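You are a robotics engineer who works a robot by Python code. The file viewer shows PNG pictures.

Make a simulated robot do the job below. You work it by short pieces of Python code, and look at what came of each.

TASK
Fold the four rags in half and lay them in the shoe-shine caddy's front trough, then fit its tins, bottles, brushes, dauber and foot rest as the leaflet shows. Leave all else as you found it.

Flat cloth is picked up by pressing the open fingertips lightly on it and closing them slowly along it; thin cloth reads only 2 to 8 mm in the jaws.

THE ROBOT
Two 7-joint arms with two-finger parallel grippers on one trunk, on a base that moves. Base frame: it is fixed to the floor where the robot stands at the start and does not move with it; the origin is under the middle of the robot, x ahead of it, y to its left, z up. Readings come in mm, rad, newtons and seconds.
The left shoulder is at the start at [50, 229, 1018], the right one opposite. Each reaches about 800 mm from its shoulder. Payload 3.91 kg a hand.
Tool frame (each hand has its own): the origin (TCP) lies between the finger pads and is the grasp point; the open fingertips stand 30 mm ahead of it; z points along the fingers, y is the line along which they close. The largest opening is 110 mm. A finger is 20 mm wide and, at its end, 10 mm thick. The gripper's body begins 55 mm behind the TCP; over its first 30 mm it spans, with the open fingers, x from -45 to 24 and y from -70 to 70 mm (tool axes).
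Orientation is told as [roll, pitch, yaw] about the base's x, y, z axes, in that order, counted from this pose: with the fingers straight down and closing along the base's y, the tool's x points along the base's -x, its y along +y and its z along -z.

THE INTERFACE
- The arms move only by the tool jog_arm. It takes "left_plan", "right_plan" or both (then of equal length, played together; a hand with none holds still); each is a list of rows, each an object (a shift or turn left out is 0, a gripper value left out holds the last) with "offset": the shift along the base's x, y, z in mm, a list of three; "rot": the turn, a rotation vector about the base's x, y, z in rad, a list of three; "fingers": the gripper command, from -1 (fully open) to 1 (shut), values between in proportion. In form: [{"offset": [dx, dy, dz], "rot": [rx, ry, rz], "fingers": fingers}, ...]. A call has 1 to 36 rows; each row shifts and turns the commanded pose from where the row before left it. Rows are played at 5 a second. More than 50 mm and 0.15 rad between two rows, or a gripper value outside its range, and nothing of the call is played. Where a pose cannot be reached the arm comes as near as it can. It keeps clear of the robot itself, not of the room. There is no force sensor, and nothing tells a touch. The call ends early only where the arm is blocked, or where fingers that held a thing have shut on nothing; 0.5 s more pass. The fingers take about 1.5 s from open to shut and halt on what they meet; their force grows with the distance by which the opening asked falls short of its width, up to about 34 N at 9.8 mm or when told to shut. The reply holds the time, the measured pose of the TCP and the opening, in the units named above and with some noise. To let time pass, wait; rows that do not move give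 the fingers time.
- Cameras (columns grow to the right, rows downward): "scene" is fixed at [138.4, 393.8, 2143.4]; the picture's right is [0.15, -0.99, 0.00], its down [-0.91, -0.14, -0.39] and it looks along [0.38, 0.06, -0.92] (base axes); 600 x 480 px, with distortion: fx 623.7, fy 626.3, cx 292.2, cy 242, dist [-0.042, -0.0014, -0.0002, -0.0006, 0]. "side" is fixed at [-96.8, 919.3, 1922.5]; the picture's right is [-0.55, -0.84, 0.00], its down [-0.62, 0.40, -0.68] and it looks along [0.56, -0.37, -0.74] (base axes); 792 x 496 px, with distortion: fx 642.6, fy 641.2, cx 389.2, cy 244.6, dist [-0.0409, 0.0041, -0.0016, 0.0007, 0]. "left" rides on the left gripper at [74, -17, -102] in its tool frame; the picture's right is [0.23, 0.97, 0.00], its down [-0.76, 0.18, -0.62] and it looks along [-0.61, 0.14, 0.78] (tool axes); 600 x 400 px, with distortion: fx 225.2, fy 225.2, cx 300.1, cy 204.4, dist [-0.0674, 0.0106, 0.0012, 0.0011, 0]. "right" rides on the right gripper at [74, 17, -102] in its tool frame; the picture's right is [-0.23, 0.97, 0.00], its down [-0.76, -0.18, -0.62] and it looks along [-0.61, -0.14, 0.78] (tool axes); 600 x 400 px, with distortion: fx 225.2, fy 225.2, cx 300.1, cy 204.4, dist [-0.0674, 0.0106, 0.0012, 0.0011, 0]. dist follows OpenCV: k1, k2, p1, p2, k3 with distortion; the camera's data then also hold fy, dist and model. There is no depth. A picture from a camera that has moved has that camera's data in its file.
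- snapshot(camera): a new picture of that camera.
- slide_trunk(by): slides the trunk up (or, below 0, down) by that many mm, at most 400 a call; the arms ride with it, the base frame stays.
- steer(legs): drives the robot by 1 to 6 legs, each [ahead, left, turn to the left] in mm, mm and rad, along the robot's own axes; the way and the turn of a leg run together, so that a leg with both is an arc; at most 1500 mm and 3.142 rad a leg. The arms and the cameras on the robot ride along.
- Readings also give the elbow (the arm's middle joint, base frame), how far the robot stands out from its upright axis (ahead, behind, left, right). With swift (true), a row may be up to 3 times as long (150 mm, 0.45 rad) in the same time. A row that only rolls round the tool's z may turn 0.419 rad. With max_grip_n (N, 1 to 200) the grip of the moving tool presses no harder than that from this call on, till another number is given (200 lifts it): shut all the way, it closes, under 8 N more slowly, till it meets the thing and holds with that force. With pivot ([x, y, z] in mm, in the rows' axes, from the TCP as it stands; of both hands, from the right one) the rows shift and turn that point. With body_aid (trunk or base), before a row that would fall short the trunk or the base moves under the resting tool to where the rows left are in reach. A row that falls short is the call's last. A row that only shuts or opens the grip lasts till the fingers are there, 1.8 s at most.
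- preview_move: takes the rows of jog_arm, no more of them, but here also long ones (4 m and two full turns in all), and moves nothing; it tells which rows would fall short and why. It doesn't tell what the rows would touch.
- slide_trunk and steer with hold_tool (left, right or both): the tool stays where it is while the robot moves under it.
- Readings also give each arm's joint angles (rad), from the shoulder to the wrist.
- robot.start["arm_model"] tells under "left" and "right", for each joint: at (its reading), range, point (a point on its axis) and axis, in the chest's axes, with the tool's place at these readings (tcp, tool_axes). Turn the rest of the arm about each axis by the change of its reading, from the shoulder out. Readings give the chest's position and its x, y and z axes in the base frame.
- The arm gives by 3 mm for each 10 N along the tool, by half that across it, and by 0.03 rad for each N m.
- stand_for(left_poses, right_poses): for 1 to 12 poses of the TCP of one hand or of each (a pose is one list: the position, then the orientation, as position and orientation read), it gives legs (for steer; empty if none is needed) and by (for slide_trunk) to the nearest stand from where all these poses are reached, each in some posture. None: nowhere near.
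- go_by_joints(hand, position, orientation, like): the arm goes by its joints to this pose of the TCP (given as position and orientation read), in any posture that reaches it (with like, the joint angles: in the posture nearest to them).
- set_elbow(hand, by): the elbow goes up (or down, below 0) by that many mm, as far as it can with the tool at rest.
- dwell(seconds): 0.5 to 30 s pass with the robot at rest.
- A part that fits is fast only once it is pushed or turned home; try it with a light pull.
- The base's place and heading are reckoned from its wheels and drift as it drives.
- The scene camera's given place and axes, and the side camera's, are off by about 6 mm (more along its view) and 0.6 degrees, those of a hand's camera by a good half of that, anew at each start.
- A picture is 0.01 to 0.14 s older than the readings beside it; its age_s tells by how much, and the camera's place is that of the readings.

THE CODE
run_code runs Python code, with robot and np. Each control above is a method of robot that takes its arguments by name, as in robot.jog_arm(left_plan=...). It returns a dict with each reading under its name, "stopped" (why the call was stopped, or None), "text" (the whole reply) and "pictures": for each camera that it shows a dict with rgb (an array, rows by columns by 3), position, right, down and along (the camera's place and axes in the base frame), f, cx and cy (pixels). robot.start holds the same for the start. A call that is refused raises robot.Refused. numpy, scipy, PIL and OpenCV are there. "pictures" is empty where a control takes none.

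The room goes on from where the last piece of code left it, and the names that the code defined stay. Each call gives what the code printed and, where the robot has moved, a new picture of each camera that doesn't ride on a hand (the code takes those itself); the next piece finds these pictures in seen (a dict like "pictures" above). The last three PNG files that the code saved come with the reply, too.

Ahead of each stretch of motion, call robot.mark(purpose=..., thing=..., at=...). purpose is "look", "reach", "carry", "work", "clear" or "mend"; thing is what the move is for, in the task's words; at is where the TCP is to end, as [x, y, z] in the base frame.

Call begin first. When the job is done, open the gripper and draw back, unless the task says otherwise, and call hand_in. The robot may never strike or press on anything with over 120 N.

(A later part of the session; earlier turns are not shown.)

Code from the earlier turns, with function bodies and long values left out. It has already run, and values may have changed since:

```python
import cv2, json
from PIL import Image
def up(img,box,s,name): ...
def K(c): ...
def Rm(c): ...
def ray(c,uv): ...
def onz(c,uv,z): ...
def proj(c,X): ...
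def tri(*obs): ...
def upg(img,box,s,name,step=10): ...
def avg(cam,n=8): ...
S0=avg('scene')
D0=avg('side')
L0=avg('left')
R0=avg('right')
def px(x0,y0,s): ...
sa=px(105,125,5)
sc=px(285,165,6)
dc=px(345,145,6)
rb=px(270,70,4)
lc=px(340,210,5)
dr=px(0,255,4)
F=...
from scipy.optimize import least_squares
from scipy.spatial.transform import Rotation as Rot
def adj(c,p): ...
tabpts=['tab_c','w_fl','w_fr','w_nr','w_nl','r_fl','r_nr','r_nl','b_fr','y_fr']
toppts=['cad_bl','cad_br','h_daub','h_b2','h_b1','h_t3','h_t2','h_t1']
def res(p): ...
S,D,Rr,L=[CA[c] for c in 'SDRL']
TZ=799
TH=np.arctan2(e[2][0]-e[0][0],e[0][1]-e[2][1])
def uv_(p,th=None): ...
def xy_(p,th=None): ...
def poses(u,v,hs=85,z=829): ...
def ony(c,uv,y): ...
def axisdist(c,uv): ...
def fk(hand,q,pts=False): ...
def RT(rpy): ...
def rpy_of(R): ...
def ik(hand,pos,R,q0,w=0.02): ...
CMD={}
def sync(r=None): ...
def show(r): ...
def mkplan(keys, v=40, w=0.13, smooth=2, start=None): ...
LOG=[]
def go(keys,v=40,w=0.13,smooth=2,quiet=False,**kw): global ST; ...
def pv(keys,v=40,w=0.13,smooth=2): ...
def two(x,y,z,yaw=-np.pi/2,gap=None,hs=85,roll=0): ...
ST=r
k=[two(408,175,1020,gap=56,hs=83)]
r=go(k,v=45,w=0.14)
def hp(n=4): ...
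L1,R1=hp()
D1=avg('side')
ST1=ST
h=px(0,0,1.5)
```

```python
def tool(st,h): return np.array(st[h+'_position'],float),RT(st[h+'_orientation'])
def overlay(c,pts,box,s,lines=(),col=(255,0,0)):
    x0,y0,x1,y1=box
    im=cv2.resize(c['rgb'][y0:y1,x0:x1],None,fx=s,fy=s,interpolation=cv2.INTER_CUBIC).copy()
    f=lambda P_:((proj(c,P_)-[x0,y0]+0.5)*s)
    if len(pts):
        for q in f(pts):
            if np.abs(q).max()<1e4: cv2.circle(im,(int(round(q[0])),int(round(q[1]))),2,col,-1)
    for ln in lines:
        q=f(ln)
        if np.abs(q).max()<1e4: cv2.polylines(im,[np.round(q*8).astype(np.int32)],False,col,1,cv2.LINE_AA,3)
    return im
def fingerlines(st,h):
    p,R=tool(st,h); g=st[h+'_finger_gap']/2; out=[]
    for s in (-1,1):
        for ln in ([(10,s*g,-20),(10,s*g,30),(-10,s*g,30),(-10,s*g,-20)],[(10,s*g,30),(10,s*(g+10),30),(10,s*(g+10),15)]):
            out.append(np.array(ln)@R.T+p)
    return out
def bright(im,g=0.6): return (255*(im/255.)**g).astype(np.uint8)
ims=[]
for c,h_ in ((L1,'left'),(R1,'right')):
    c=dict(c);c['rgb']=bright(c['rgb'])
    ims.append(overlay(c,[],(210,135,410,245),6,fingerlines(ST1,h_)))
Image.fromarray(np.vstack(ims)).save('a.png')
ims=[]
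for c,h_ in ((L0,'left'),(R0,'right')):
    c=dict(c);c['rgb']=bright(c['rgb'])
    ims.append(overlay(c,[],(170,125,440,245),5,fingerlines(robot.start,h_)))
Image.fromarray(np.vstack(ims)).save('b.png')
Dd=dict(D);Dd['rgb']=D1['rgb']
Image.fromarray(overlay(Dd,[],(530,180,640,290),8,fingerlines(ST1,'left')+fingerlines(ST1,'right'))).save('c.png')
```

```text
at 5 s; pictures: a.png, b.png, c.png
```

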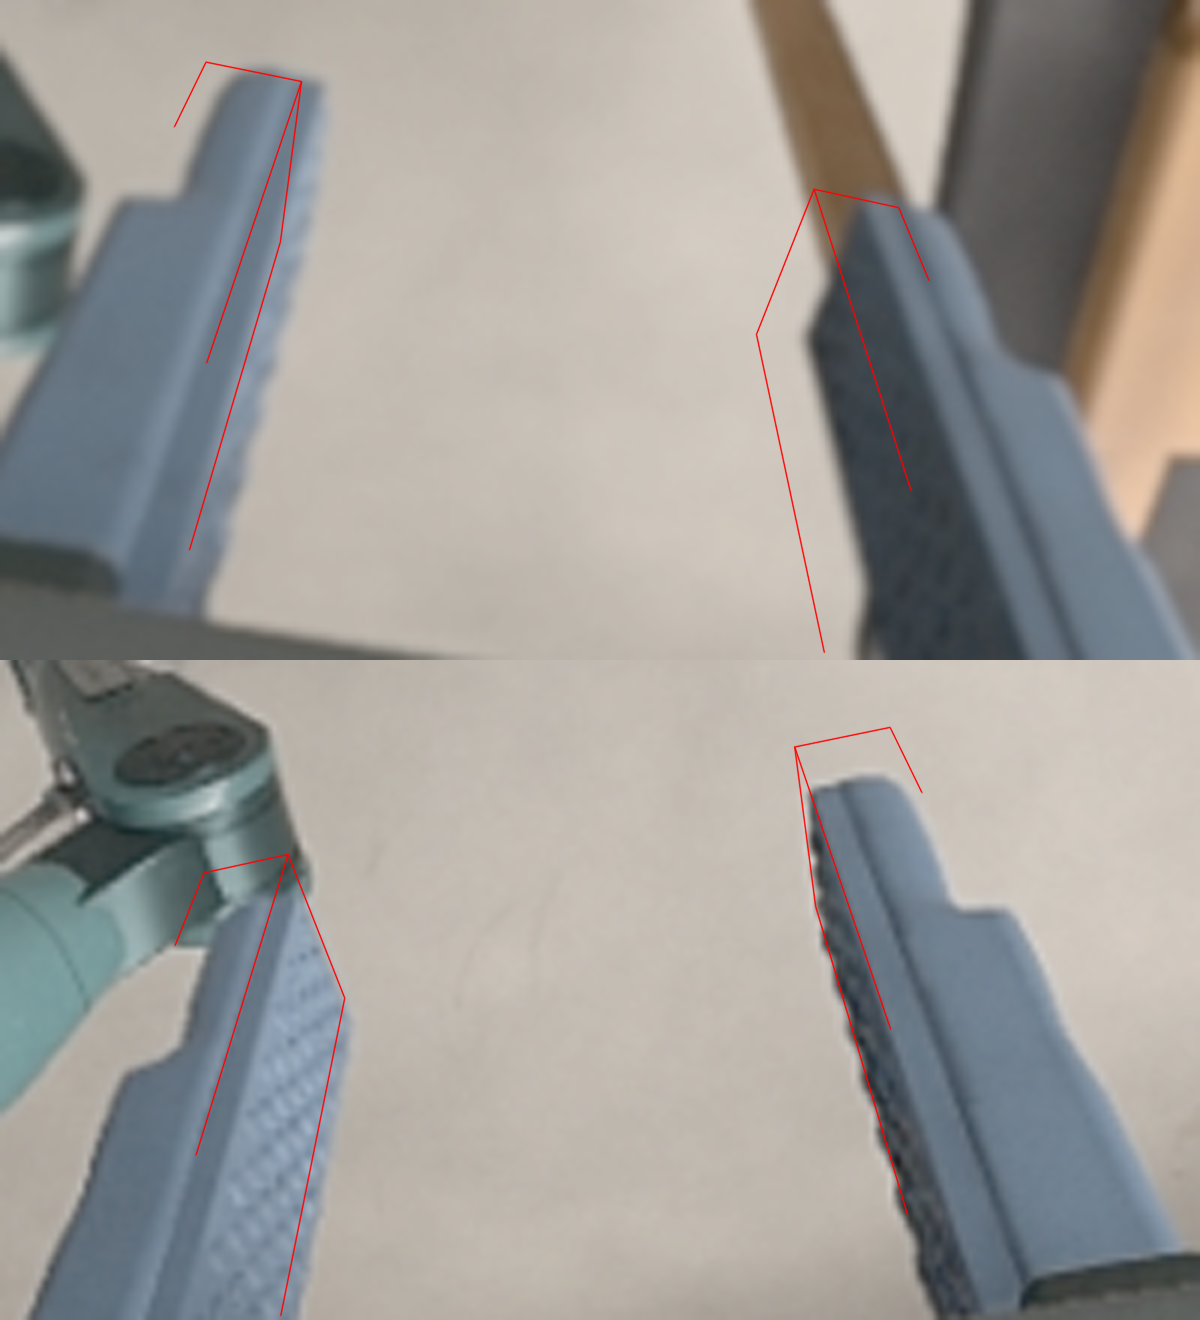

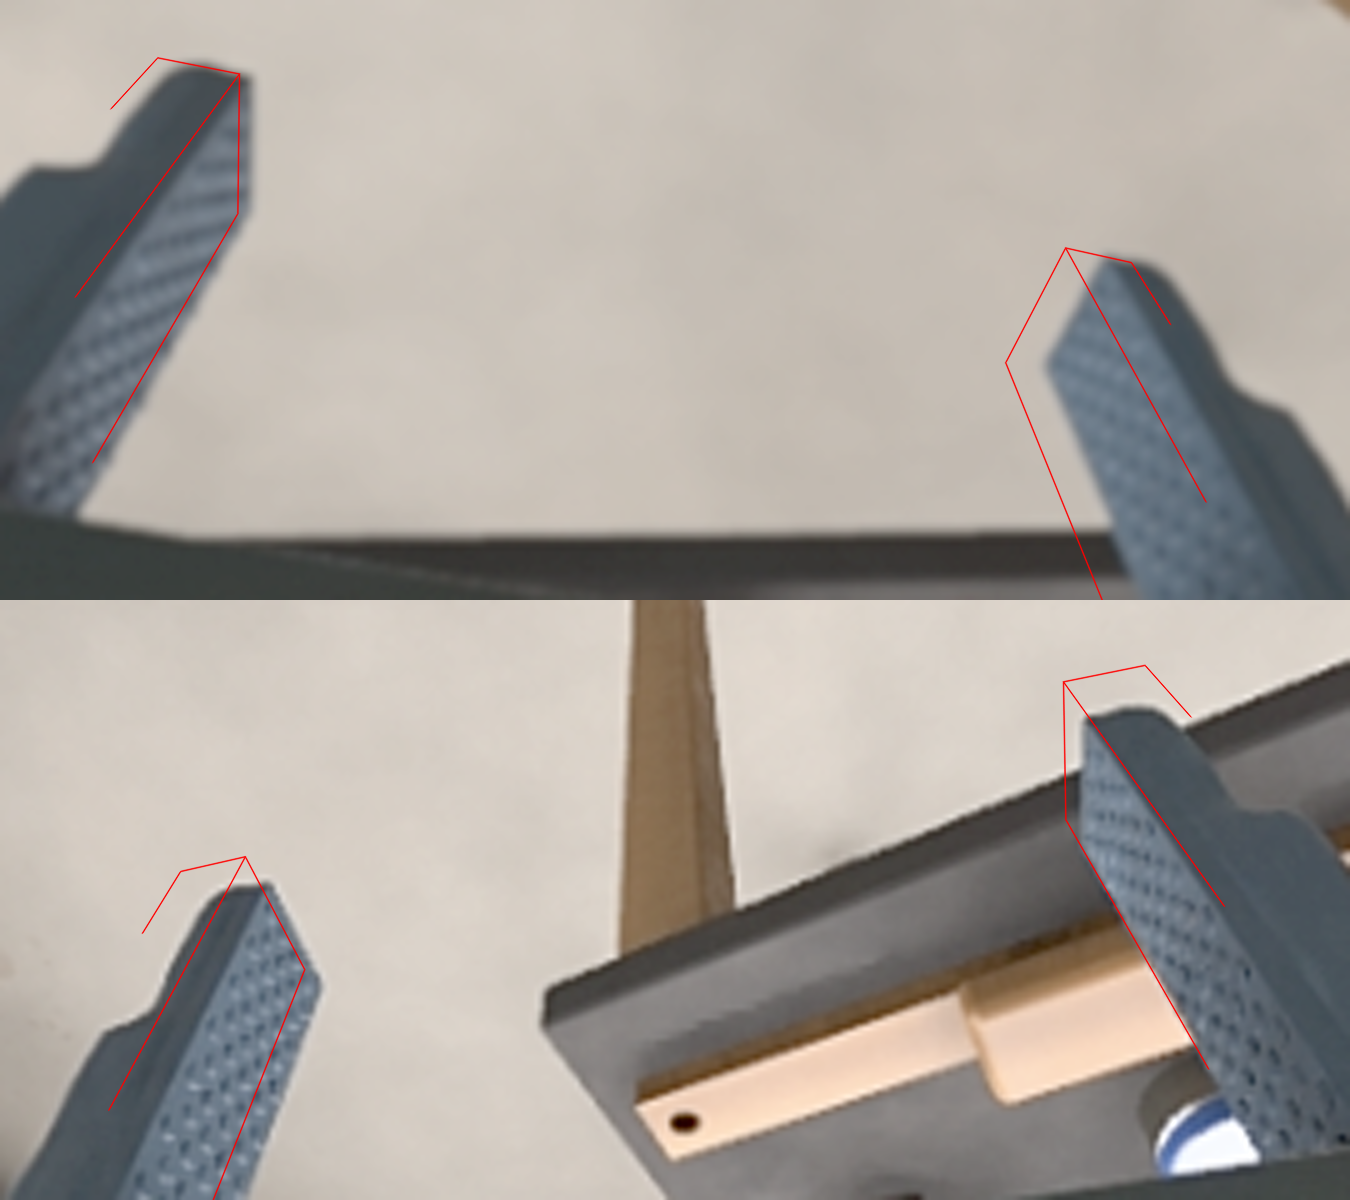

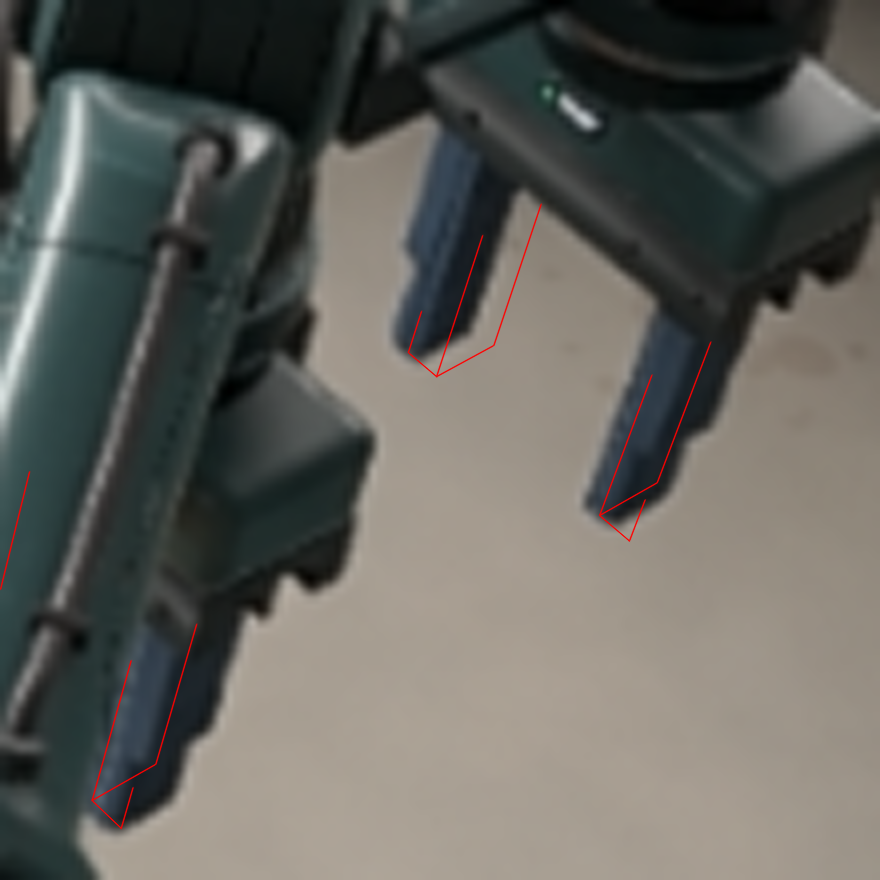

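```python
# general bundle adjustment
NOM={}
for h_,c,st in (('left',L1,ST1),('right',R1,ST1)):
    p,R=tool(st,h_); NOM[h_]=(R.T@(c['position']-p),Rm(c)@R); print(h_,NOM[h_])
for h_,sg in (('left',-1),('right',1)):
    t=np.array([74,17*sg,-102.]); z=np.array([0,0,-0.])-t
    print(h_,np.round(NOM[h_][0]-t,2))
VIEW={}  # name -> dict(cam,hand,stand)
def addview(n,c,hand,stand): VIEW[n]=dict(cam=c,hand=hand,stand=stand)
addview('S',S0,None,0);addview('D',D0,None,0);addview('L',L0,'left',0);addview('R',R0,'right',0);addview('L1',L1,'left',0);addview('R1',R1,'right',0)
MOUNT={h_:(np.array([74,17*sg,-102.]),NOM[h_][1]) for h_,sg in (('left',-1),('right',1))}
# make mount axes exactly mirror-symmetric
A_=(MOUNT['left'][1]+np.diag([-1,1,1])@MOUNT['right'][1]@np.diag([1,-1,1]))/2; U,_,Vt=np.linalg.svd(A_);A_=U@Vt
MOUNT['left']=(MOUNT['left'][0],A_);MOUNT['right']=(MOUNT['right'][0],np.diag([-1,1,1])@A_@np.diag([1,-1,1]))
def camtool(c,h_):
    t,M=MOUNT[h_]; Rc=Rm(c); U,_,Vt=np.linalg.svd(Rc); R=(U@Vt).T@M; return c['position']-R@t,R
def mkcam(c,p,R,h_,mp):
    t,M=MOUNT[h_]; d=dict(c); d['position']=p+R@(t+mp[:3]); Rc=(R@Rot.from_rotvec(mp[3:]).as_matrix()@M.T).T
    d['right'],d['down'],d['along']=Rc; return d
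la=px(330,0,4); ra=px(320,0,4)
F['fr_hl']['L1']=la(468,184);F['fr_hr']['R1']=ra(570,472);F['tab_c']['R1']=ra(416,592)
F['orange']['L1']=la(843,512);F['green']['L1']=la(825,1048);F['blue']['L1']=la(582,690);F['white']['L1']=la(952,598)
F['fr_c1']=dict(S=sc(243,768),D=dc(521,925),R=rb(979,379),L1=la(540,134))
F['fr_c2']=dict(S=sc(251,852),D=dc(586,974),R=rb(986,314),L1=la(427,127))
F['fr_c3']=dict(S=sc(1198,690),D=dc(1110,405),R=rb(137,668),R1=ra(619,487))
F['fr_c4']=dict(S=sc(1214,770),D=dc(1173,447),R=rb(108,623),R1=ra(528,522))
fa=px(210,135,6); fb=px(170,125,5)
FING=[('left',56.6,-1,1,fa(326,84)),('left',56.6,1,1,fa(863,195)),('left',56.6,1,-1,fa(807,340)),
('right',56.2,-1,1,fa(298,230)),('right',56.2,-1,-1,fa(353,362)),('right',56.2,1,1,fa(808,130)),
('left',110,-1,1,fb(254,77)),('left',110,-1,-1,fb(253,207)),('left',110,1,1,fb(1104,256)),('left',110,1,-1,fb(1045,366)),
('right',110,-1,1,fb(271,284)),('right',110,-1,-1,fb(322,386)),('right',110,1,1,fb(1084,117)),('right',110,1,-1,fb(1081,240))]
SCR=[('left',-1,1,h(231,374)),('left',-1,0,h(357,393)),('left',1,0,h(623,430)),('left',1,1,h(710,439)),('right',-1,1,h(241,440)),('right',-1,0,h(323,431)),('right',1,0,h(565,401)),('right',1,1,h(677,385))]
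GROUPS=[tabpts,toppts,['pegL','pegR'],['fr_hl','fr_hr','fr_c1','fr_c2','fr_c3','fr_c4'],['red','white','blue'],['orange','green'],['cad_fr','cad_fl']]
def fproj(c,Xs):
    Xc=(np.atleast_2d(Xs)-c['position'])@Rm(c).T; x=Xc[:,0]/Xc[:,2];y=Xc[:,1]/Xc[:,2];k1,k2,p1,p2,k3=c['dist'];r2=x*x+y*y;g=1+k1*r2+k2*r2*r2
    return np.c_[c['f']*(x*g+2*p1*x*y+p2*(r2+2*x*x))+c['cx'],c['fy']*(y*g+p1*(r2+2*y*y)+2*p2*x*y)+c['cy']]
PAR={}
def Rz(a): return Rot.from_rotvec([0,0,a]).as_matrix()
def viewcam(n,P_):
    v=VIEW[n]
    if v['hand'] is None: return adj(v['cam'],P_['cam'+n])
    if 'tool' not in v: v['tool']=camtool(v['cam'],v['hand'])
    p,R=v['tool']; e=P_['e'+n]+P_['arm'+v['hand']]; p=p+e[:3];R=Rot.from_rotvec(e[3:]).as_matrix()@R
    if v['stand']:
        s=P_['st%d'%v['stand']]; c0=np.array([550,650,0]); p=Rz(s[2])@(p-c0)+c0+[s[0],s[1],0];R=Rz(s[2])@R
    return mkcam(v['cam'],p,R,v['hand'],P_['m'+v['hand']])
def BA(verbose=True):
    pri={'camS':[5]*3+[.008]*3,'camD':[5]*3+[.008]*3,'mleft':[3.5]*3+[.006]*3,'mright':[3.5]*3+[.006]*3,'armleft':[2]*3+[.004]*3,'armright':[2]*3+[.004]*3}
    for n,v in VIEW.items():
        if v['hand']: pri['e'+n]=[1.3]*3+[.003]*3
        if v['stand']: pri['st%d'%v['stand']]=[30,30,.05]
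    P0={k:PAR.get(k,np.zeros(len(s))) for k,s in pri.items()}
    P0['pad']=PAR.get('pad',np.array([9.5,0.]));P0['scr']=PAR.get('scr',np.array([24,-58,22,48.]))
    for k in F: P0['X'+k]=PAR['X'+k] if 'X'+k in PAR else tri(*[(viewcam(c,P0),uv) for c,uv in F[k].items()])[0]
    ks=list(P0); idx=np.cumsum([0]+[len(P0[k]) for k in ks])
    un=lambda x:{k:x[idx[i]:idx[i+1]] for i,k in enumerate(ks)}
    ob={n:([k for k in F if n in F[k]],np.array([F[k][n] for k in F if n in F[k]])) for n in VIEW}
    def res(x,det=False):
        P_=un(x); r=[P_[k]/np.array(s) for k,s in pri.items()]; dd={}
        for n,(kk,uv) in ob.items():
            if not kk: continue
            e=fproj(viewcam(n,P_),np.array([P_['X'+k] for k in kk]))-uv; dd[n]=dict(zip(kk,e)); r.append(e.ravel()/(0.3 if n in 'SD' else 0.4))
        ct={h_:mkcam(L0,np.zeros(3),np.eye(3),h_,P_['m'+h_]) for h_ in ('left','right')}
        e=np.array([fproj(ct[h_],[sx*P_['pad'][0],sy*(g/2+P_['pad'][1]),30])[0]-uv for h_,g,sy,sx,uv in FING]);dd['fing']=dict(enumerate(e));r.append(e.ravel()/0.6)
        s=P_['scr'];e=np.array([fproj(ct[h_],[s[0],sy*s[2+i],s[1]])[0]-uv for h_,sy,i,uv in SCR]);dd['scr']=dict(enumerate(e));r.append(e.ravel()/0.8)
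        r.append([(s[0]-24)/2,P_['pad'][1]/0.5])
        for g in GROUPS:
            z=np.array([P_['X'+k][2] for k in g]); r.append((z-z.mean())/0.7)
        for k,(z,sg) in ZFIX.items(): r.append([(P_['X'+k][2]-z)/sg])
        return dd if det else np.concatenate(r)
    s=least_squares(res,np.concatenate([P0[k] for k in ks]),loss='soft_l1',f_scale=2,x_scale='jac',max_nfev=25)
    PAR.update(un(s.x)); dd=res(s.x,True)
    if verbose:
        print('cost',s.cost)
        for k in ks:
            if k[0] not in 'X': print(k,np.round(PAR[k][:3],3 if k[:2]=='st' else 1),np.round(PAR[k][3:],4))
        print('big',[(n,k,np.round(e,1)) for n in dd for k,e in dd[n].items() if np.abs(e).max()>1.0])
ZFIX={}
np.set_printoptions(suppress=True,linewidth=170)
BA()
for k in F: print(k,np.round(uv_(PAR['X'+k]),1),end='; ')
```

```text
left (array([  73.82987957,  -16.97487058, -101.83291536]), array([[ 2.25350192e-01,  9.74314980e-01,  2.02752095e-04],
       [-7.62422648e-01,  1.76441704e-01, -6.22610746e-01],
       [-6.06647094e-01,  1.40141781e-01,  7.82545695e-01]]))
right (array([  74.89555771,   16.48466307, -102.10039823]), array([[-0.22829787,  0.97364652,  0.0014132 ],
       [-0.76153572, -0.17764541, -0.62335885],
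       [-0.60660634, -0.14337582,  0.78193267]]))
left [-0.17  0.03  0.17]
right [ 0.9  -0.52 -0.1 ]
cost 42.01151314722922
camS [-3.8 -1.3  6. ] [-0.0075  0.0111 -0.0007]
camD [ 2.6 -2.6 -5.2] [-0.0009  0.0074  0.0015]
mleft [-2.2 -2.8  2.8] [ 0.0069 -0.0005  0.0037]
mright [ 5.9 -0.7 -0.6] [ 0.0024 -0.0012 -0.0021]
armleft [-0.9  0.5 -1.6] [-0.0036  0.0054 -0.0008]
armright [1.1 0.1 1.5] [-0.0008 -0.0037 -0.001 ]
eL [-0.1 -0.2 -0.6] [-0.0019  0.0005  0.0003]
eR [ 0.1 -0.1  0.4] [-0.0008 -0.0012 -0.0005]
eL1 [-0.3  0.4 -0. ] [-0.0001  0.0022 -0.0007]
eR1 [0.3 0.1 0.2] [ 0.0003 -0.0007 -0.0001]
pad [9.4 0.7] []
scr [ 22.6 -63.8  25.2] [46.0251]
big []
cad_bl [910.  645.5 822.5]; cad_br [920.3 325.2 823.1]; cad_fr [592.7 315.  845. ]; cad_fl [582.6 635.6 845. ]; h_daub [883.  354.2 822.5]; h_b2 [812.7 352.2 822.7]; h_b1 [811.2 397.4 822.6]; h_t3 [808.9 456.5 822.5]; h_t2 [806.9 525.5 822.5]; h_t1 [804.4 594.  822.6]; pegR [754.6 312.5 943.2]; pegL [744.6 649.5 943.3]; daub [971.8 337.8 868.1]; red [823.2 232.3 832.1]; white [827.5  94.9 832.4]; blue [707.8  56.  831.9]; orange [706.8 144.6 888.3]; green [850.  -85.3 888.4]; fr_hl [619.9 211.9 810.5]; fr_hr [ 614.2 -126.7  810.6]; tab_c [ 560.  -157.9  797. ]; w_fl [1090.9  923.7  797.3]; w_fr [1098.7  683.8  797.4]; w_nr [856.3 678.6 797.3]; w_nl [848.7 918.4 797.5]; r_fl [832.9 911.3 797.5]; r_nr [573.7 692.3 797.4]; r_nl [591.7 931.6 797.6]; b_fr [1088.1  954.   797.5]; y_fr [827.2 962.7 797.2]; leaf_l [890.3 269.6 801. ]; fr_c1 [635.7 224.6 810.6]; fr_c2 [604.  225.3 810.2]; fr_c3 [ 630.1 -140.1  810.8]; fr_c4 [ 598.2 -139.1  810.3];
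at 5 s; pictures: none, as the robot has not moved
```

```python
TZ=797.3
def drive(x,y,hd,**kw):
    global ST
    bx,by,bh=ST['robot x, y, heading']; d=Rz(-bh)[:2,:2]@np.array([x-bx,y-by]); t=hd-bh
    M=np.eye(2) if abs(t)<1e-4 else np.array([[np.sin(t),-(1-np.cos(t))],[1-np.cos(t),np.sin(t)]])/t
    a=np.linalg.solve(M,d); print('leg',a,t)
    r=robot.steer(legs=[[float(a[0]),float(a[1]),float(t)]],**kw); ST=r; sync(r); show(r); return r
robot.mark(purpose='reach',thing='red rag',at=[float(x) for x in xy_([708,895,827])])
p=xy_([300,638]); r=drive(p[0],p[1],TH)
L2,R2=hp(); ST2=ST
def both(a,b,name='a.png',s=1.6): Image.fromarray(cv2.resize(np.vstack([a['rgb'],b['rgb']]),None,fx=s,fy=s,interpolation=cv2.INTER_CUBIC)).save(name)
upg(L2['rgb'],(0,0,600,300),2,'a.png',20);upg(R2['rgb'],(0,0,600,300),2,'b.png',20)
```

```text
leg [218.29201402 673.9909014 ] 0.2506198213059363
t 11.7 stopped None base [130.6, 681.3, 0.254] chest [130.7, 680.5, 1137.0]
left [461.0, 1032.9, 1020.1] [-0.002, 0.0, -1.312] gap 56.6 err [0. 0. 0.] q [ 1.34  0.98 -1.04  1.98  1.59 -1.93 -0.6 ] elb [ 236. 1202. 1104.]
right [501.8, 872.7, 1020.5] [0.0, -0.003, -1.314] gap 56.2 err [0. 0. 0.] q [ 2.01 -0.05 -1.84  1.43 -1.09  1.37 -0.2 ] elb [ 500.  577. 1263.]
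at 12 s; pictures: scene, side, a.png, b.png
```

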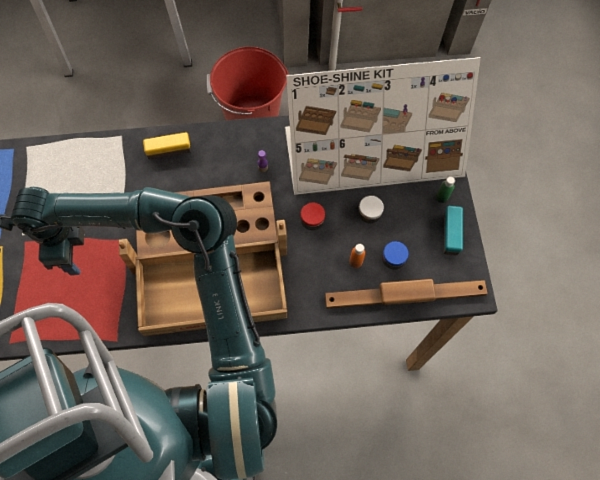

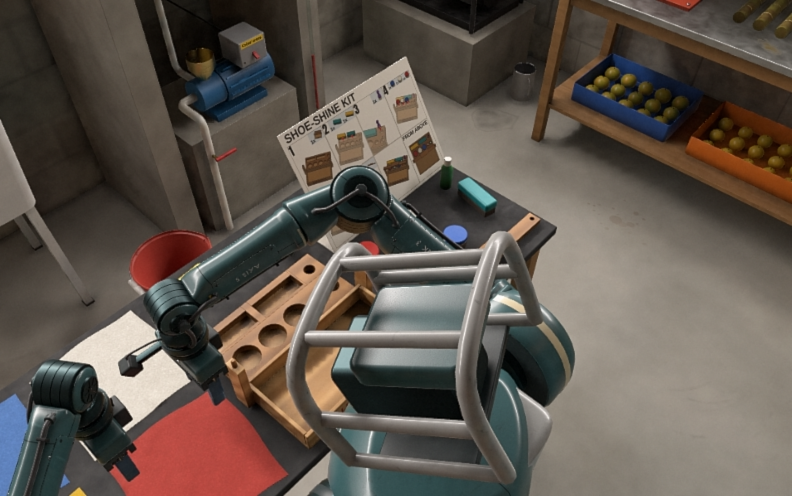

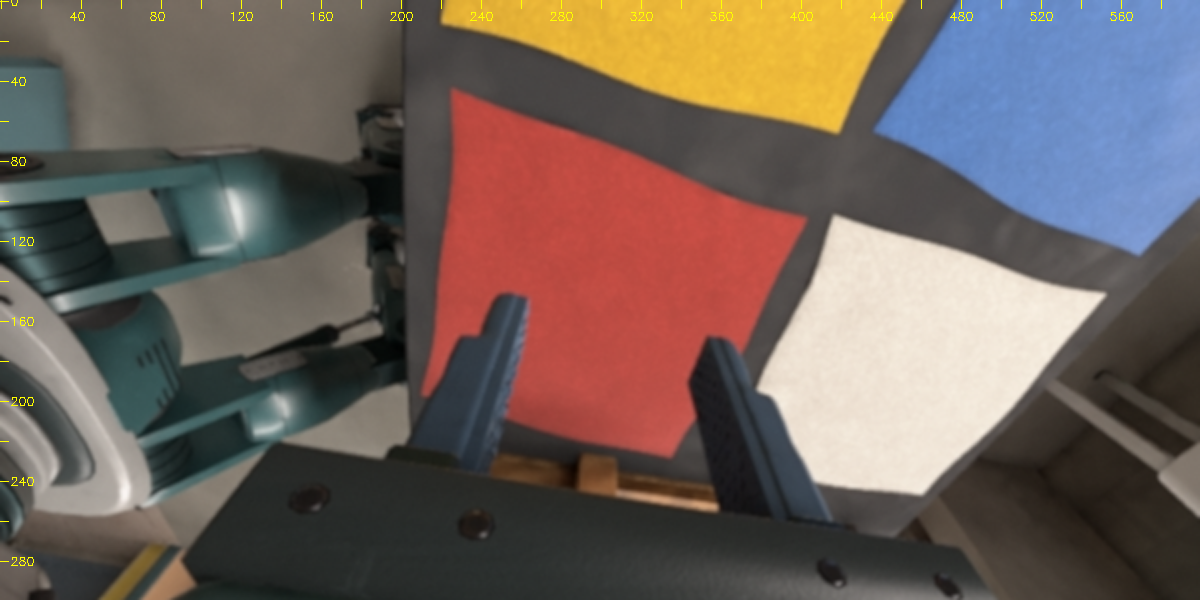

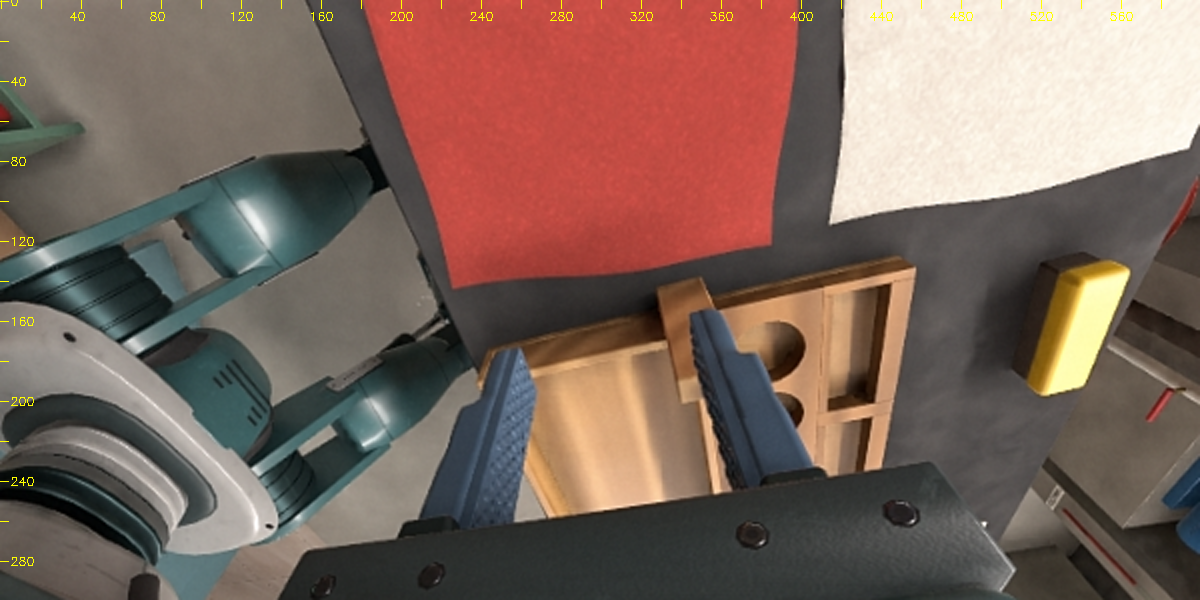

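```python
p2=px(0,0,2)
addview('L2',L2,'left',1);addview('R2',R2,'right',1)
F['r_fr']=dict(D=dr(858,523));F['b_nr']=dict(D=dr(280,908));F['y_nr']=dict(L=lc(838,187))
for k,q in dict(r_nl=(452,87),r_fl=(808,217),r_fr=(672,459),r_nr=(422,398),w_nl=(834,213),w_fl=(1107,293),w_fr=(923,495),b_fr=(1141,256),b_nr=(874,131),y_fr=(839,134),y_nr=(441,24)).items(): F[k]['L2']=p2(*q)
for k,q in dict(r_nr=(453,289),r_fr=(772,244),w_nr=(830,225),w_fr=(1190,148),cad_bl=(916,267)).items(): F[k]['R2']=p2(*q)
tabpts+=['r_fr','b_nr','y_nr']
BA()
for k in F: print(k,np.round(uv_(PAR['X'+k]),1),end='; ')
def ortho(c,z,box,s=2,grid=50):
    # top view in table frame: up = +u, left = +v
    u0,u1,v0,v1=box
    uu=u1-(np.arange(int((u1-u0)*s))+.5)/s; vv=v1-(np.arange(int((v1-v0)*s))+.5)/s
    V,U=np.meshgrid(vv,uu); Xw=np.stack([U*np.cos(TH)-V*np.sin(TH),U*np.sin(TH)+V*np.cos(TH),np.full(U.shape,float(z))],-1).reshape(-1,3)
    q=fproj(c,Xw); Xc=(Xw-c['position'])@Rm(c).T; bad=(Xc[:,2]<=1)|(np.hypot(Xc[:,0],Xc[:,1])>2.2*Xc[:,2]); q[bad]=-10
    q=q.reshape(U.shape+(2,)).astype(np.float32)
    im=cv2.remap(c['rgb'],q[...,0],q[...,1],cv2.INTER_CUBIC)
    if grid:
        for u in range(int(np.ceil(u0/grid))*grid,int(u1),grid):
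            y=int((u1-u)*s); im[y:y+1,::4]=(0,255,255); cv2.putText(im,str(u),(2,y-2),0,0.4,(0,255,255),1)
        for v in range(int(np.ceil(v0/grid))*grid,int(v1),grid):
            x=int((v1-v)*s); im[::4,x:x+1]=(0,255,255); cv2.putText(im,str(v),(x+2,12),0,0.4,(0,255,255),1)
    return im
Image.fromarray(ortho(viewcam('S',PAR),TZ,(550,1130,600,1000),2)).save('a.png')
Image.fromarray(ortho(viewcam('L2',PAR),TZ,(550,1130,600,1000),2)).save('b.png')
```

```text
cost 50.59011058868719
camS [-3.1 -2.7  6.7] [-0.0061  0.0118 -0.0009]
camD [ 2.9 -3.1 -3.3] [0.0001 0.0082 0.0015]
mleft [-2.1 -2.9  2.8] [ 0.0062 -0.0007  0.0032]
mright [ 6.1 -0.6 -0.6] [ 0.0031 -0.0019 -0.0017]
armleft [-1.3  0.2 -2.4] [-0.0014  0.0047 -0.0006]
armright [1.3 0.7 1.8] [-0.0005 -0.0018 -0.0011]
eL [ 0.1 -0.2 -0. ] [-0.0015 -0.0002  0.0011]
eR [-0.1 -0.1  0.4] [-0.0002 -0.0015 -0.0004]
eL1 [-0.3  0.5  0.3] [ 0.0002  0.0019 -0.0011]
eR1 [0.4 0.1 0.2] [ 0.0003 -0.0009 -0.0002]
eL2 [-0.3 -0.3 -1.3] [ 0.0004  0.0007 -0.0002]
st1 [-1.037  2.157 -0.005] []
eR2 [0.3 0.3 0.1] [-0.0004  0.0013 -0.0001]
pad [9.4 0.8] []
scr [ 22.4 -63.7  25.3] [46.2285]
big []
cad_bl [909.7 646.  822.9]; cad_br [920.2 325.7 823.4]; cad_fr [592.5 315.5 845.6]; cad_fl [582.6 636.1 845.6]; h_daub [883.  354.6 822.8]; h_b2 [812.7 352.6 823.1]; h_b1 [811.2 397.9 823. ]; h_t3 [809.  456.9 822.9]; h_t2 [806.9 526.  822.9]; h_t1 [804.5 594.5 823. ]; pegR [754.6 312.8 943.7]; pegL [744.8 649.9 943.8]; daub [971.8 338.2 868.3]; red [823.  232.7 832.4]; white [827.2  95.4 832.8]; blue [707.5  56.5 832.3]; orange [706.7 144.9 888.4]; green [849.8 -84.8 888.5]; fr_hl [619.7 212.4 811. ]; fr_hr [ 613.8 -125.9  811.1]; tab_c [ 559.6 -157.   797.7]; w_fl [1091.   924.2  798. ]; w_fr [1098.9  684.4  798. ]; w_nr [856.4 679.1 798.1]; w_nl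 [848.8 919.3 798.1]; r_fl [832.9 912.3 798.1]; r_nr [573.9 692.7 798.1]; r_nl [592.3 932.9 798. ]; b_fr [1088.7  954.7  798.5]; y_fr [827.4 963.5 797.9]; leaf_l [890.2 270.1 801.3]; fr_c1 [635.6 225.1 811.1]; fr_c2 [603.8 225.8 810.6]; fr_c3 [ 629.7 -139.3  811.3]; fr_c4 [ 597.8 -138.4  810.8]; r_fr [815.4 673.1 798.2]; b_nr [847.6 970.6 798. ]; y_nr [584.9 962.2 798.1];
at 12 s; pictures: a.png, b.png
```

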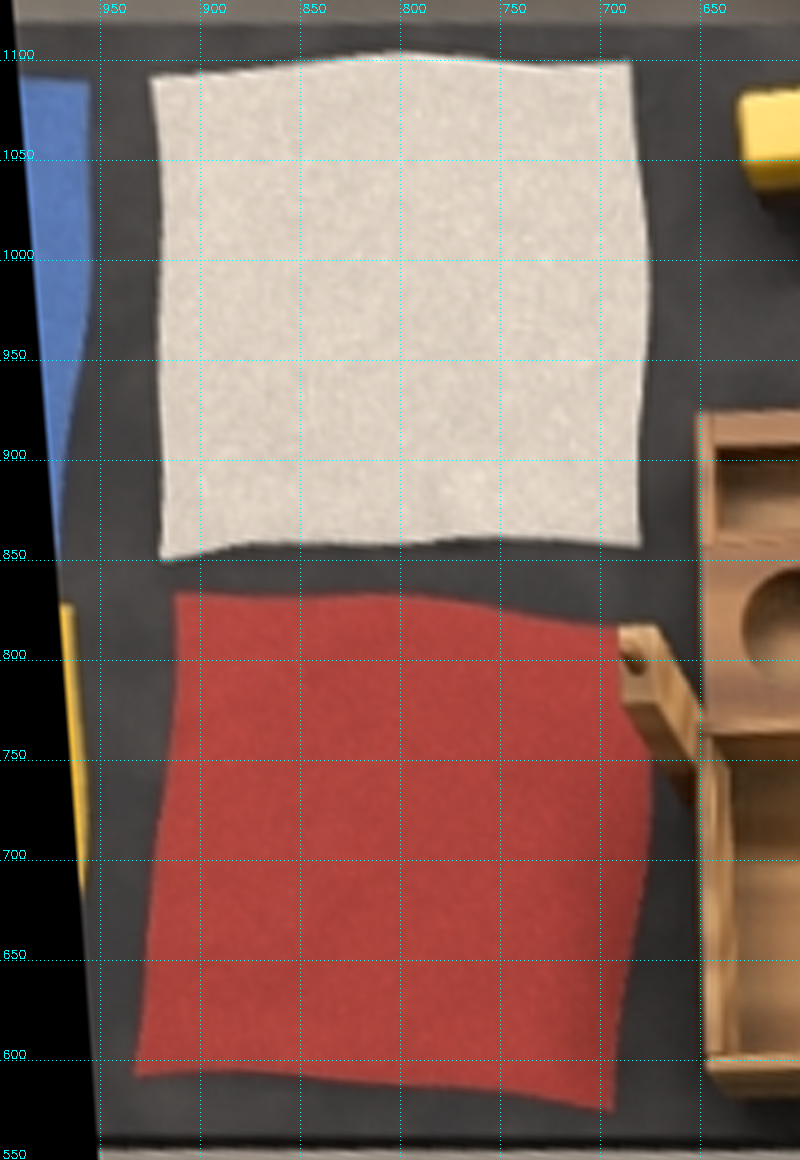

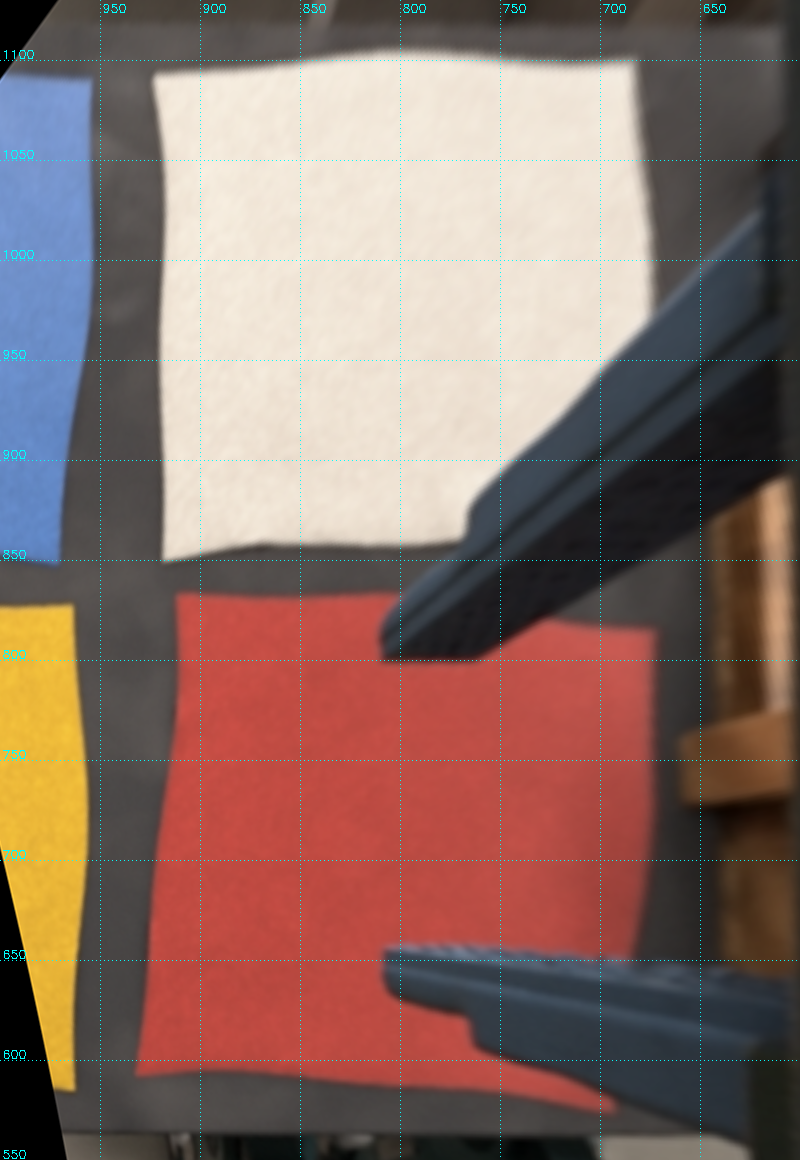

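```python
REG={}
def setreg(h_,n):
    v=VIEW[n]; e=PAR['e'+n]*0.5+PAR['arm'+h_]; REG[h_]=dict(e=e[:3].copy(),s=(PAR['st%d'%v['stand']].copy() if v['stand'] else np.zeros(3)))
c0=np.array([550,650,0.])
def t2w(p,h_):
    g=REG[h_];s=g['s']; return uv_(Rz(s[2])@(np.array(p)+g['e']-c0)+c0+[s[0],s[1],0])
def w2t(q,h_):
    g=REG[h_];s=g['s']; return Rz(-s[2])@(xy_(q)-c0-[s[0],s[1],0])+c0-g['e']
def Rw(h_,yaw,tilt=0,tilt2=0):
    # yaw in table frame; tilt about v (positive: finger tips point to +u); tilt2 about u
    return Rz(TH-REG[h_]['s'][2])@Rot.from_rotvec([tilt2,0,0]).as_matrix()@Rot.from_rotvec([0,-tilt,0]).as_matrix()@RT([0,0,yaw])
def pair(u,v,ztip,ang,gap=None,hs=81,tilt=0,dz=(0,0),**kw):
    d=np.array([-np.sin(ang),np.cos(ang),0]); k={}
    for h_,sg,z_ in (('left',1,dz[0]),('right',-1,dz[1])):
        R=Rz(ang)@Rw(h_,-np.pi/2,tilt); tip=w2t(np.array([u,v,ztip+z_])+sg*hs*d,h_); k[h_]=(tip-30*R[:,2],R,gap)
    k.update(kw); return k
setreg('left','L2');setreg('right','R2')
print(t2w(ST['left_position'],'left'),t2w(ST['right_position'],'right'))
ang=-0.075
k=[pair(705.8,807,860,ang,50),pair(705.8,807,803,ang,50,v=25)]
pv(k); r=go(k)
L3,R3=hp(); both(L3,R3)
```

```text
[ 701.12980486  890.41235063 1017.04330601] [ 703.34850645  725.14373998 1022.39065025]
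Traceback (most recent call last):
  File "code16", line 21, in <module>
    k=[pair(705.8,807,860,ang,50),pair(705.8,807,803,ang,50,v=25)]
                                  ~~~~^^^^^^^^^^^^^^^^^^^^^^^^^^^
TypeError: pair() got multiple values for argument 'v'
at 12 s; pictures: none, as the robot has not moved
```

```python
def sp(k,v=None,n=None):
    k=dict(k)
    if v: k['v']=v
    if n: k['n']=n
    return k
k=[pair(705.8,807,860,ang,50),sp(pair(705.8,807,803,ang,50),25)]
pv(k); r=go(k)
L3,R3=hp(); both(L3,R3)
```

```text
9 rows: every row is in reach
t 13.7 stopped None base [130.6, 681.5, 0.254] chest [130.6, 680.8, 1136.6]
left [472.1, 1033.2, 835.8] [-0.003, -0.001, -1.393] gap 50.3 err [ 0.   0.2 -0.3] q [ 1.08  0.98 -1.32  1.9   1.27 -1.5  -0.75] elb [ 222. 1197. 1053.]
right [498.0, 872.4, 831.1] [0.004, -0.002, -1.391] gap 49.9 err [-0.  -0.4 -0. ] q [ 1.7  -0.15 -2.1   1.4  -1.33  1.06 -0.04] elb [ 514.  609. 1165.]
at 14 s; pictures: scene, side, a.png
```

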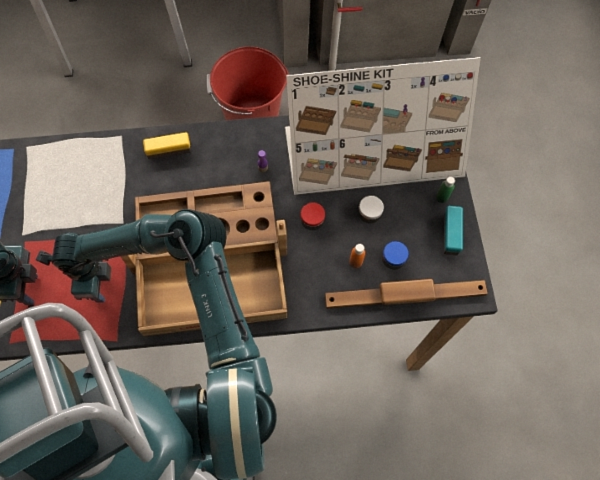

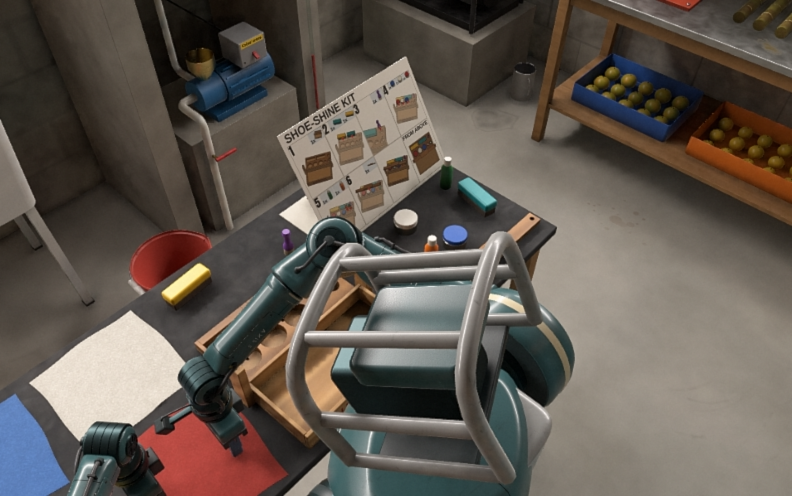

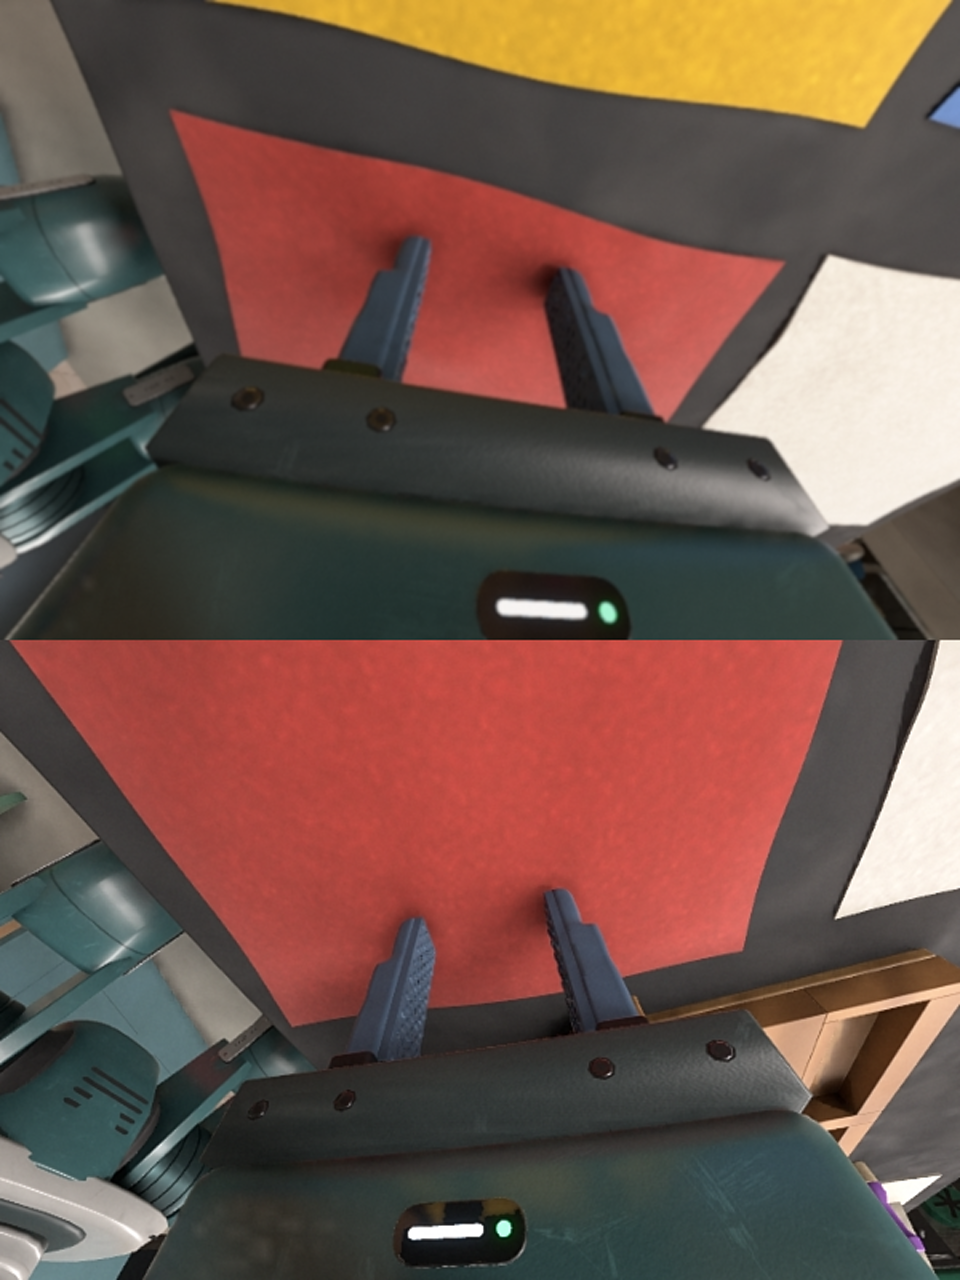

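```python
p16=px(0,0,1.6)
addview('L3',L3,'left',1);addview('R3',R3,'right',1)
for k,q in dict(r_nl=(170,109),r_fl=(785,262),w_nl=(828,254),y_fr=(865,128),b_nr=(929,120)).items(): F[k]['L3']=p16(*q)
for k,q in dict(r_nr=(291,387),r_fr=(744,310),w_nr=(834,279)).items(): F[k]['R3']=p16(*q)
BA()
def setreg(h_,n):
    v=VIEW[n]; e=PAR['e'+n]+PAR['arm'+h_]; REG[h_]=dict(e=e[:3].copy(),s=(PAR['st%d'%v['stand']].copy() if v['stand'] else np.zeros(3)))
setreg('left','L3');setreg('right','R3')
def tips():
    for h_ in ('left','right'):
        p,R=tool(ST,h_); print(h_,'tip',np.round(t2w(p+30*R[:,2],h_),1))
tips(); print('table',np.mean([PAR['X'+k][2] for k in tabpts]))
def rel(l=None,r=None,gl=None,gr=None,**kw):
    k={}
    if l is not None: k['left']=(CMD['left'][0]+xy_(l),None,gl)
    if r is not None: k['right']=(CMD['right'][0]+xy_(r),None,gr)
    k.update(kw); return k
```

```text
cost 54.242673849338004
camS [-2.7 -3.   6.4] [-0.0059  0.0121 -0.0003]
camD [ 3.1 -3.7 -3.4] [0.0001 0.0084 0.0019]
mleft [-2.  -2.9  2.8] [ 0.0065 -0.0013  0.0032]
mright [ 6.2 -0.6 -0.7] [ 0.0028 -0.002  -0.0018]
armleft [-1.6  0.1 -2.4] [-0.0016  0.0048 -0.0004]
armright [1.5 1.  1.9] [-0.0007 -0.0024 -0.0012]
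eL [ 0.2 -0.2  0.2] [-0.0013 -0.0005  0.0009]
eR [-0.3 -0.1  0.4] [-0.0003 -0.0012  0.0002]
eL1 [-0.   0.7  0.4] [ 0.0005  0.0015 -0.001 ]
eR1 [0.1 0.1 0.1] [ 0.0003 -0.0004 -0.0003]
eL2 [-0.2 -0.2 -1.1] [ 0.0007  0.0005 -0.0013]
st1 [-0.75   1.819 -0.004] []
eR2 [-0.5 -0.   0.3] [-0.0008  0.0023 -0.0006]
eL3 [-0.7 -0.2 -0.5] [-0.0008  0.0008  0.0011]
eR3 [ 1.4  0.4 -0.1] [ 0.0004 -0.0019 -0.    ]
pad [9.4 0.8] []
scr [ 22.6 -63.8  25.3] [46.2098]
big []
left tip [710.6 887.6 802.9]
right tip [701.3 725.5 802.9]
table 798.6987747510648
at 14 s; pictures: none, as the robot has not moved
```

```python
robot.mark(purpose='work',thing='red rag (pinch on its midline to fold it)',at=[float(x) for x in CMD['left'][0]-[0,0,6.5]])
r=go([rel([0.8,0,-6.5],[-1,0,-6.5],n=2)],smooth=0)
tips()
```

```text
t 14.3 stopped None base [130.6, 681.5, 0.254] chest [130.1, 680.4, 1136.6]
left [473.1, 1033.4, 832.6] [0.001, 0.0, -1.393] gap 50.3 err [0.3 0.2 3. ] q [ 1.08  0.98 -1.33  1.9   1.26 -1.49 -0.76] elb [ 222. 1196. 1051.]
right [497.7, 872.2, 827.5] [0.004, 0.0, -1.393] gap 49.9 err [ 0.6 -0.4  2.9] q [ 1.69 -0.15 -2.11  1.4  -1.34  1.05 -0.04] elb [ 514.  610. 1162.]
left tip [711.8 887.6 799.7]
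right tip [700.9 725.4 799.3]
at 14 s; pictures: scene, side
```

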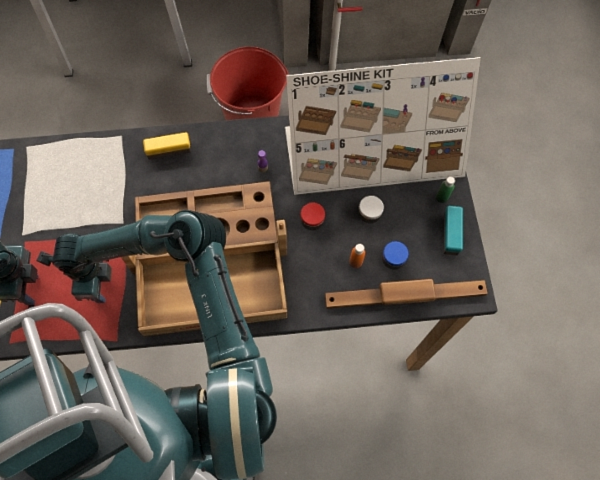

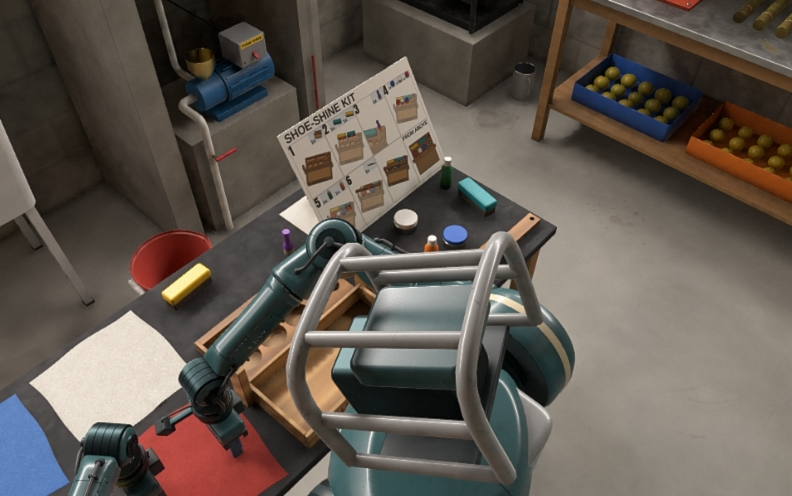

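```python
def grip(gl=None,gr=None,n=1):
    k={'n':n}
    if gl is not None: k['left']=(None,None,gl)
    if gr is not None: k['right']=(None,None,gr)
    return k
r=go([grip(14,14,8),grip(7,7),grip(0,0)],smooth=0)
La,Ra=hp(2); both(La,Ra)
```

```text
t 23.1 stopped None base [130.6, 681.5, 0.254] chest [130.2, 680.5, 1136.4]
left [473.7, 1033.1, 832.2] [0.005, 0.004, -1.388] gap 2.3 err [ 0.9 -0.1  2.6] q [ 1.08  0.98 -1.33  1.9   1.25 -1.49 -0.74] elb [ 223. 1196. 1051.]
right [496.8, 873.3, 827.6] [0.001, 0.003, -1.391] gap 2.7 err [-0.3  0.7  3. ] q [ 1.69 -0.15 -2.11  1.4  -1.34  1.05 -0.04] elb [ 514.  610. 1161.]
at 23 s; pictures: scene, side, a.png
```

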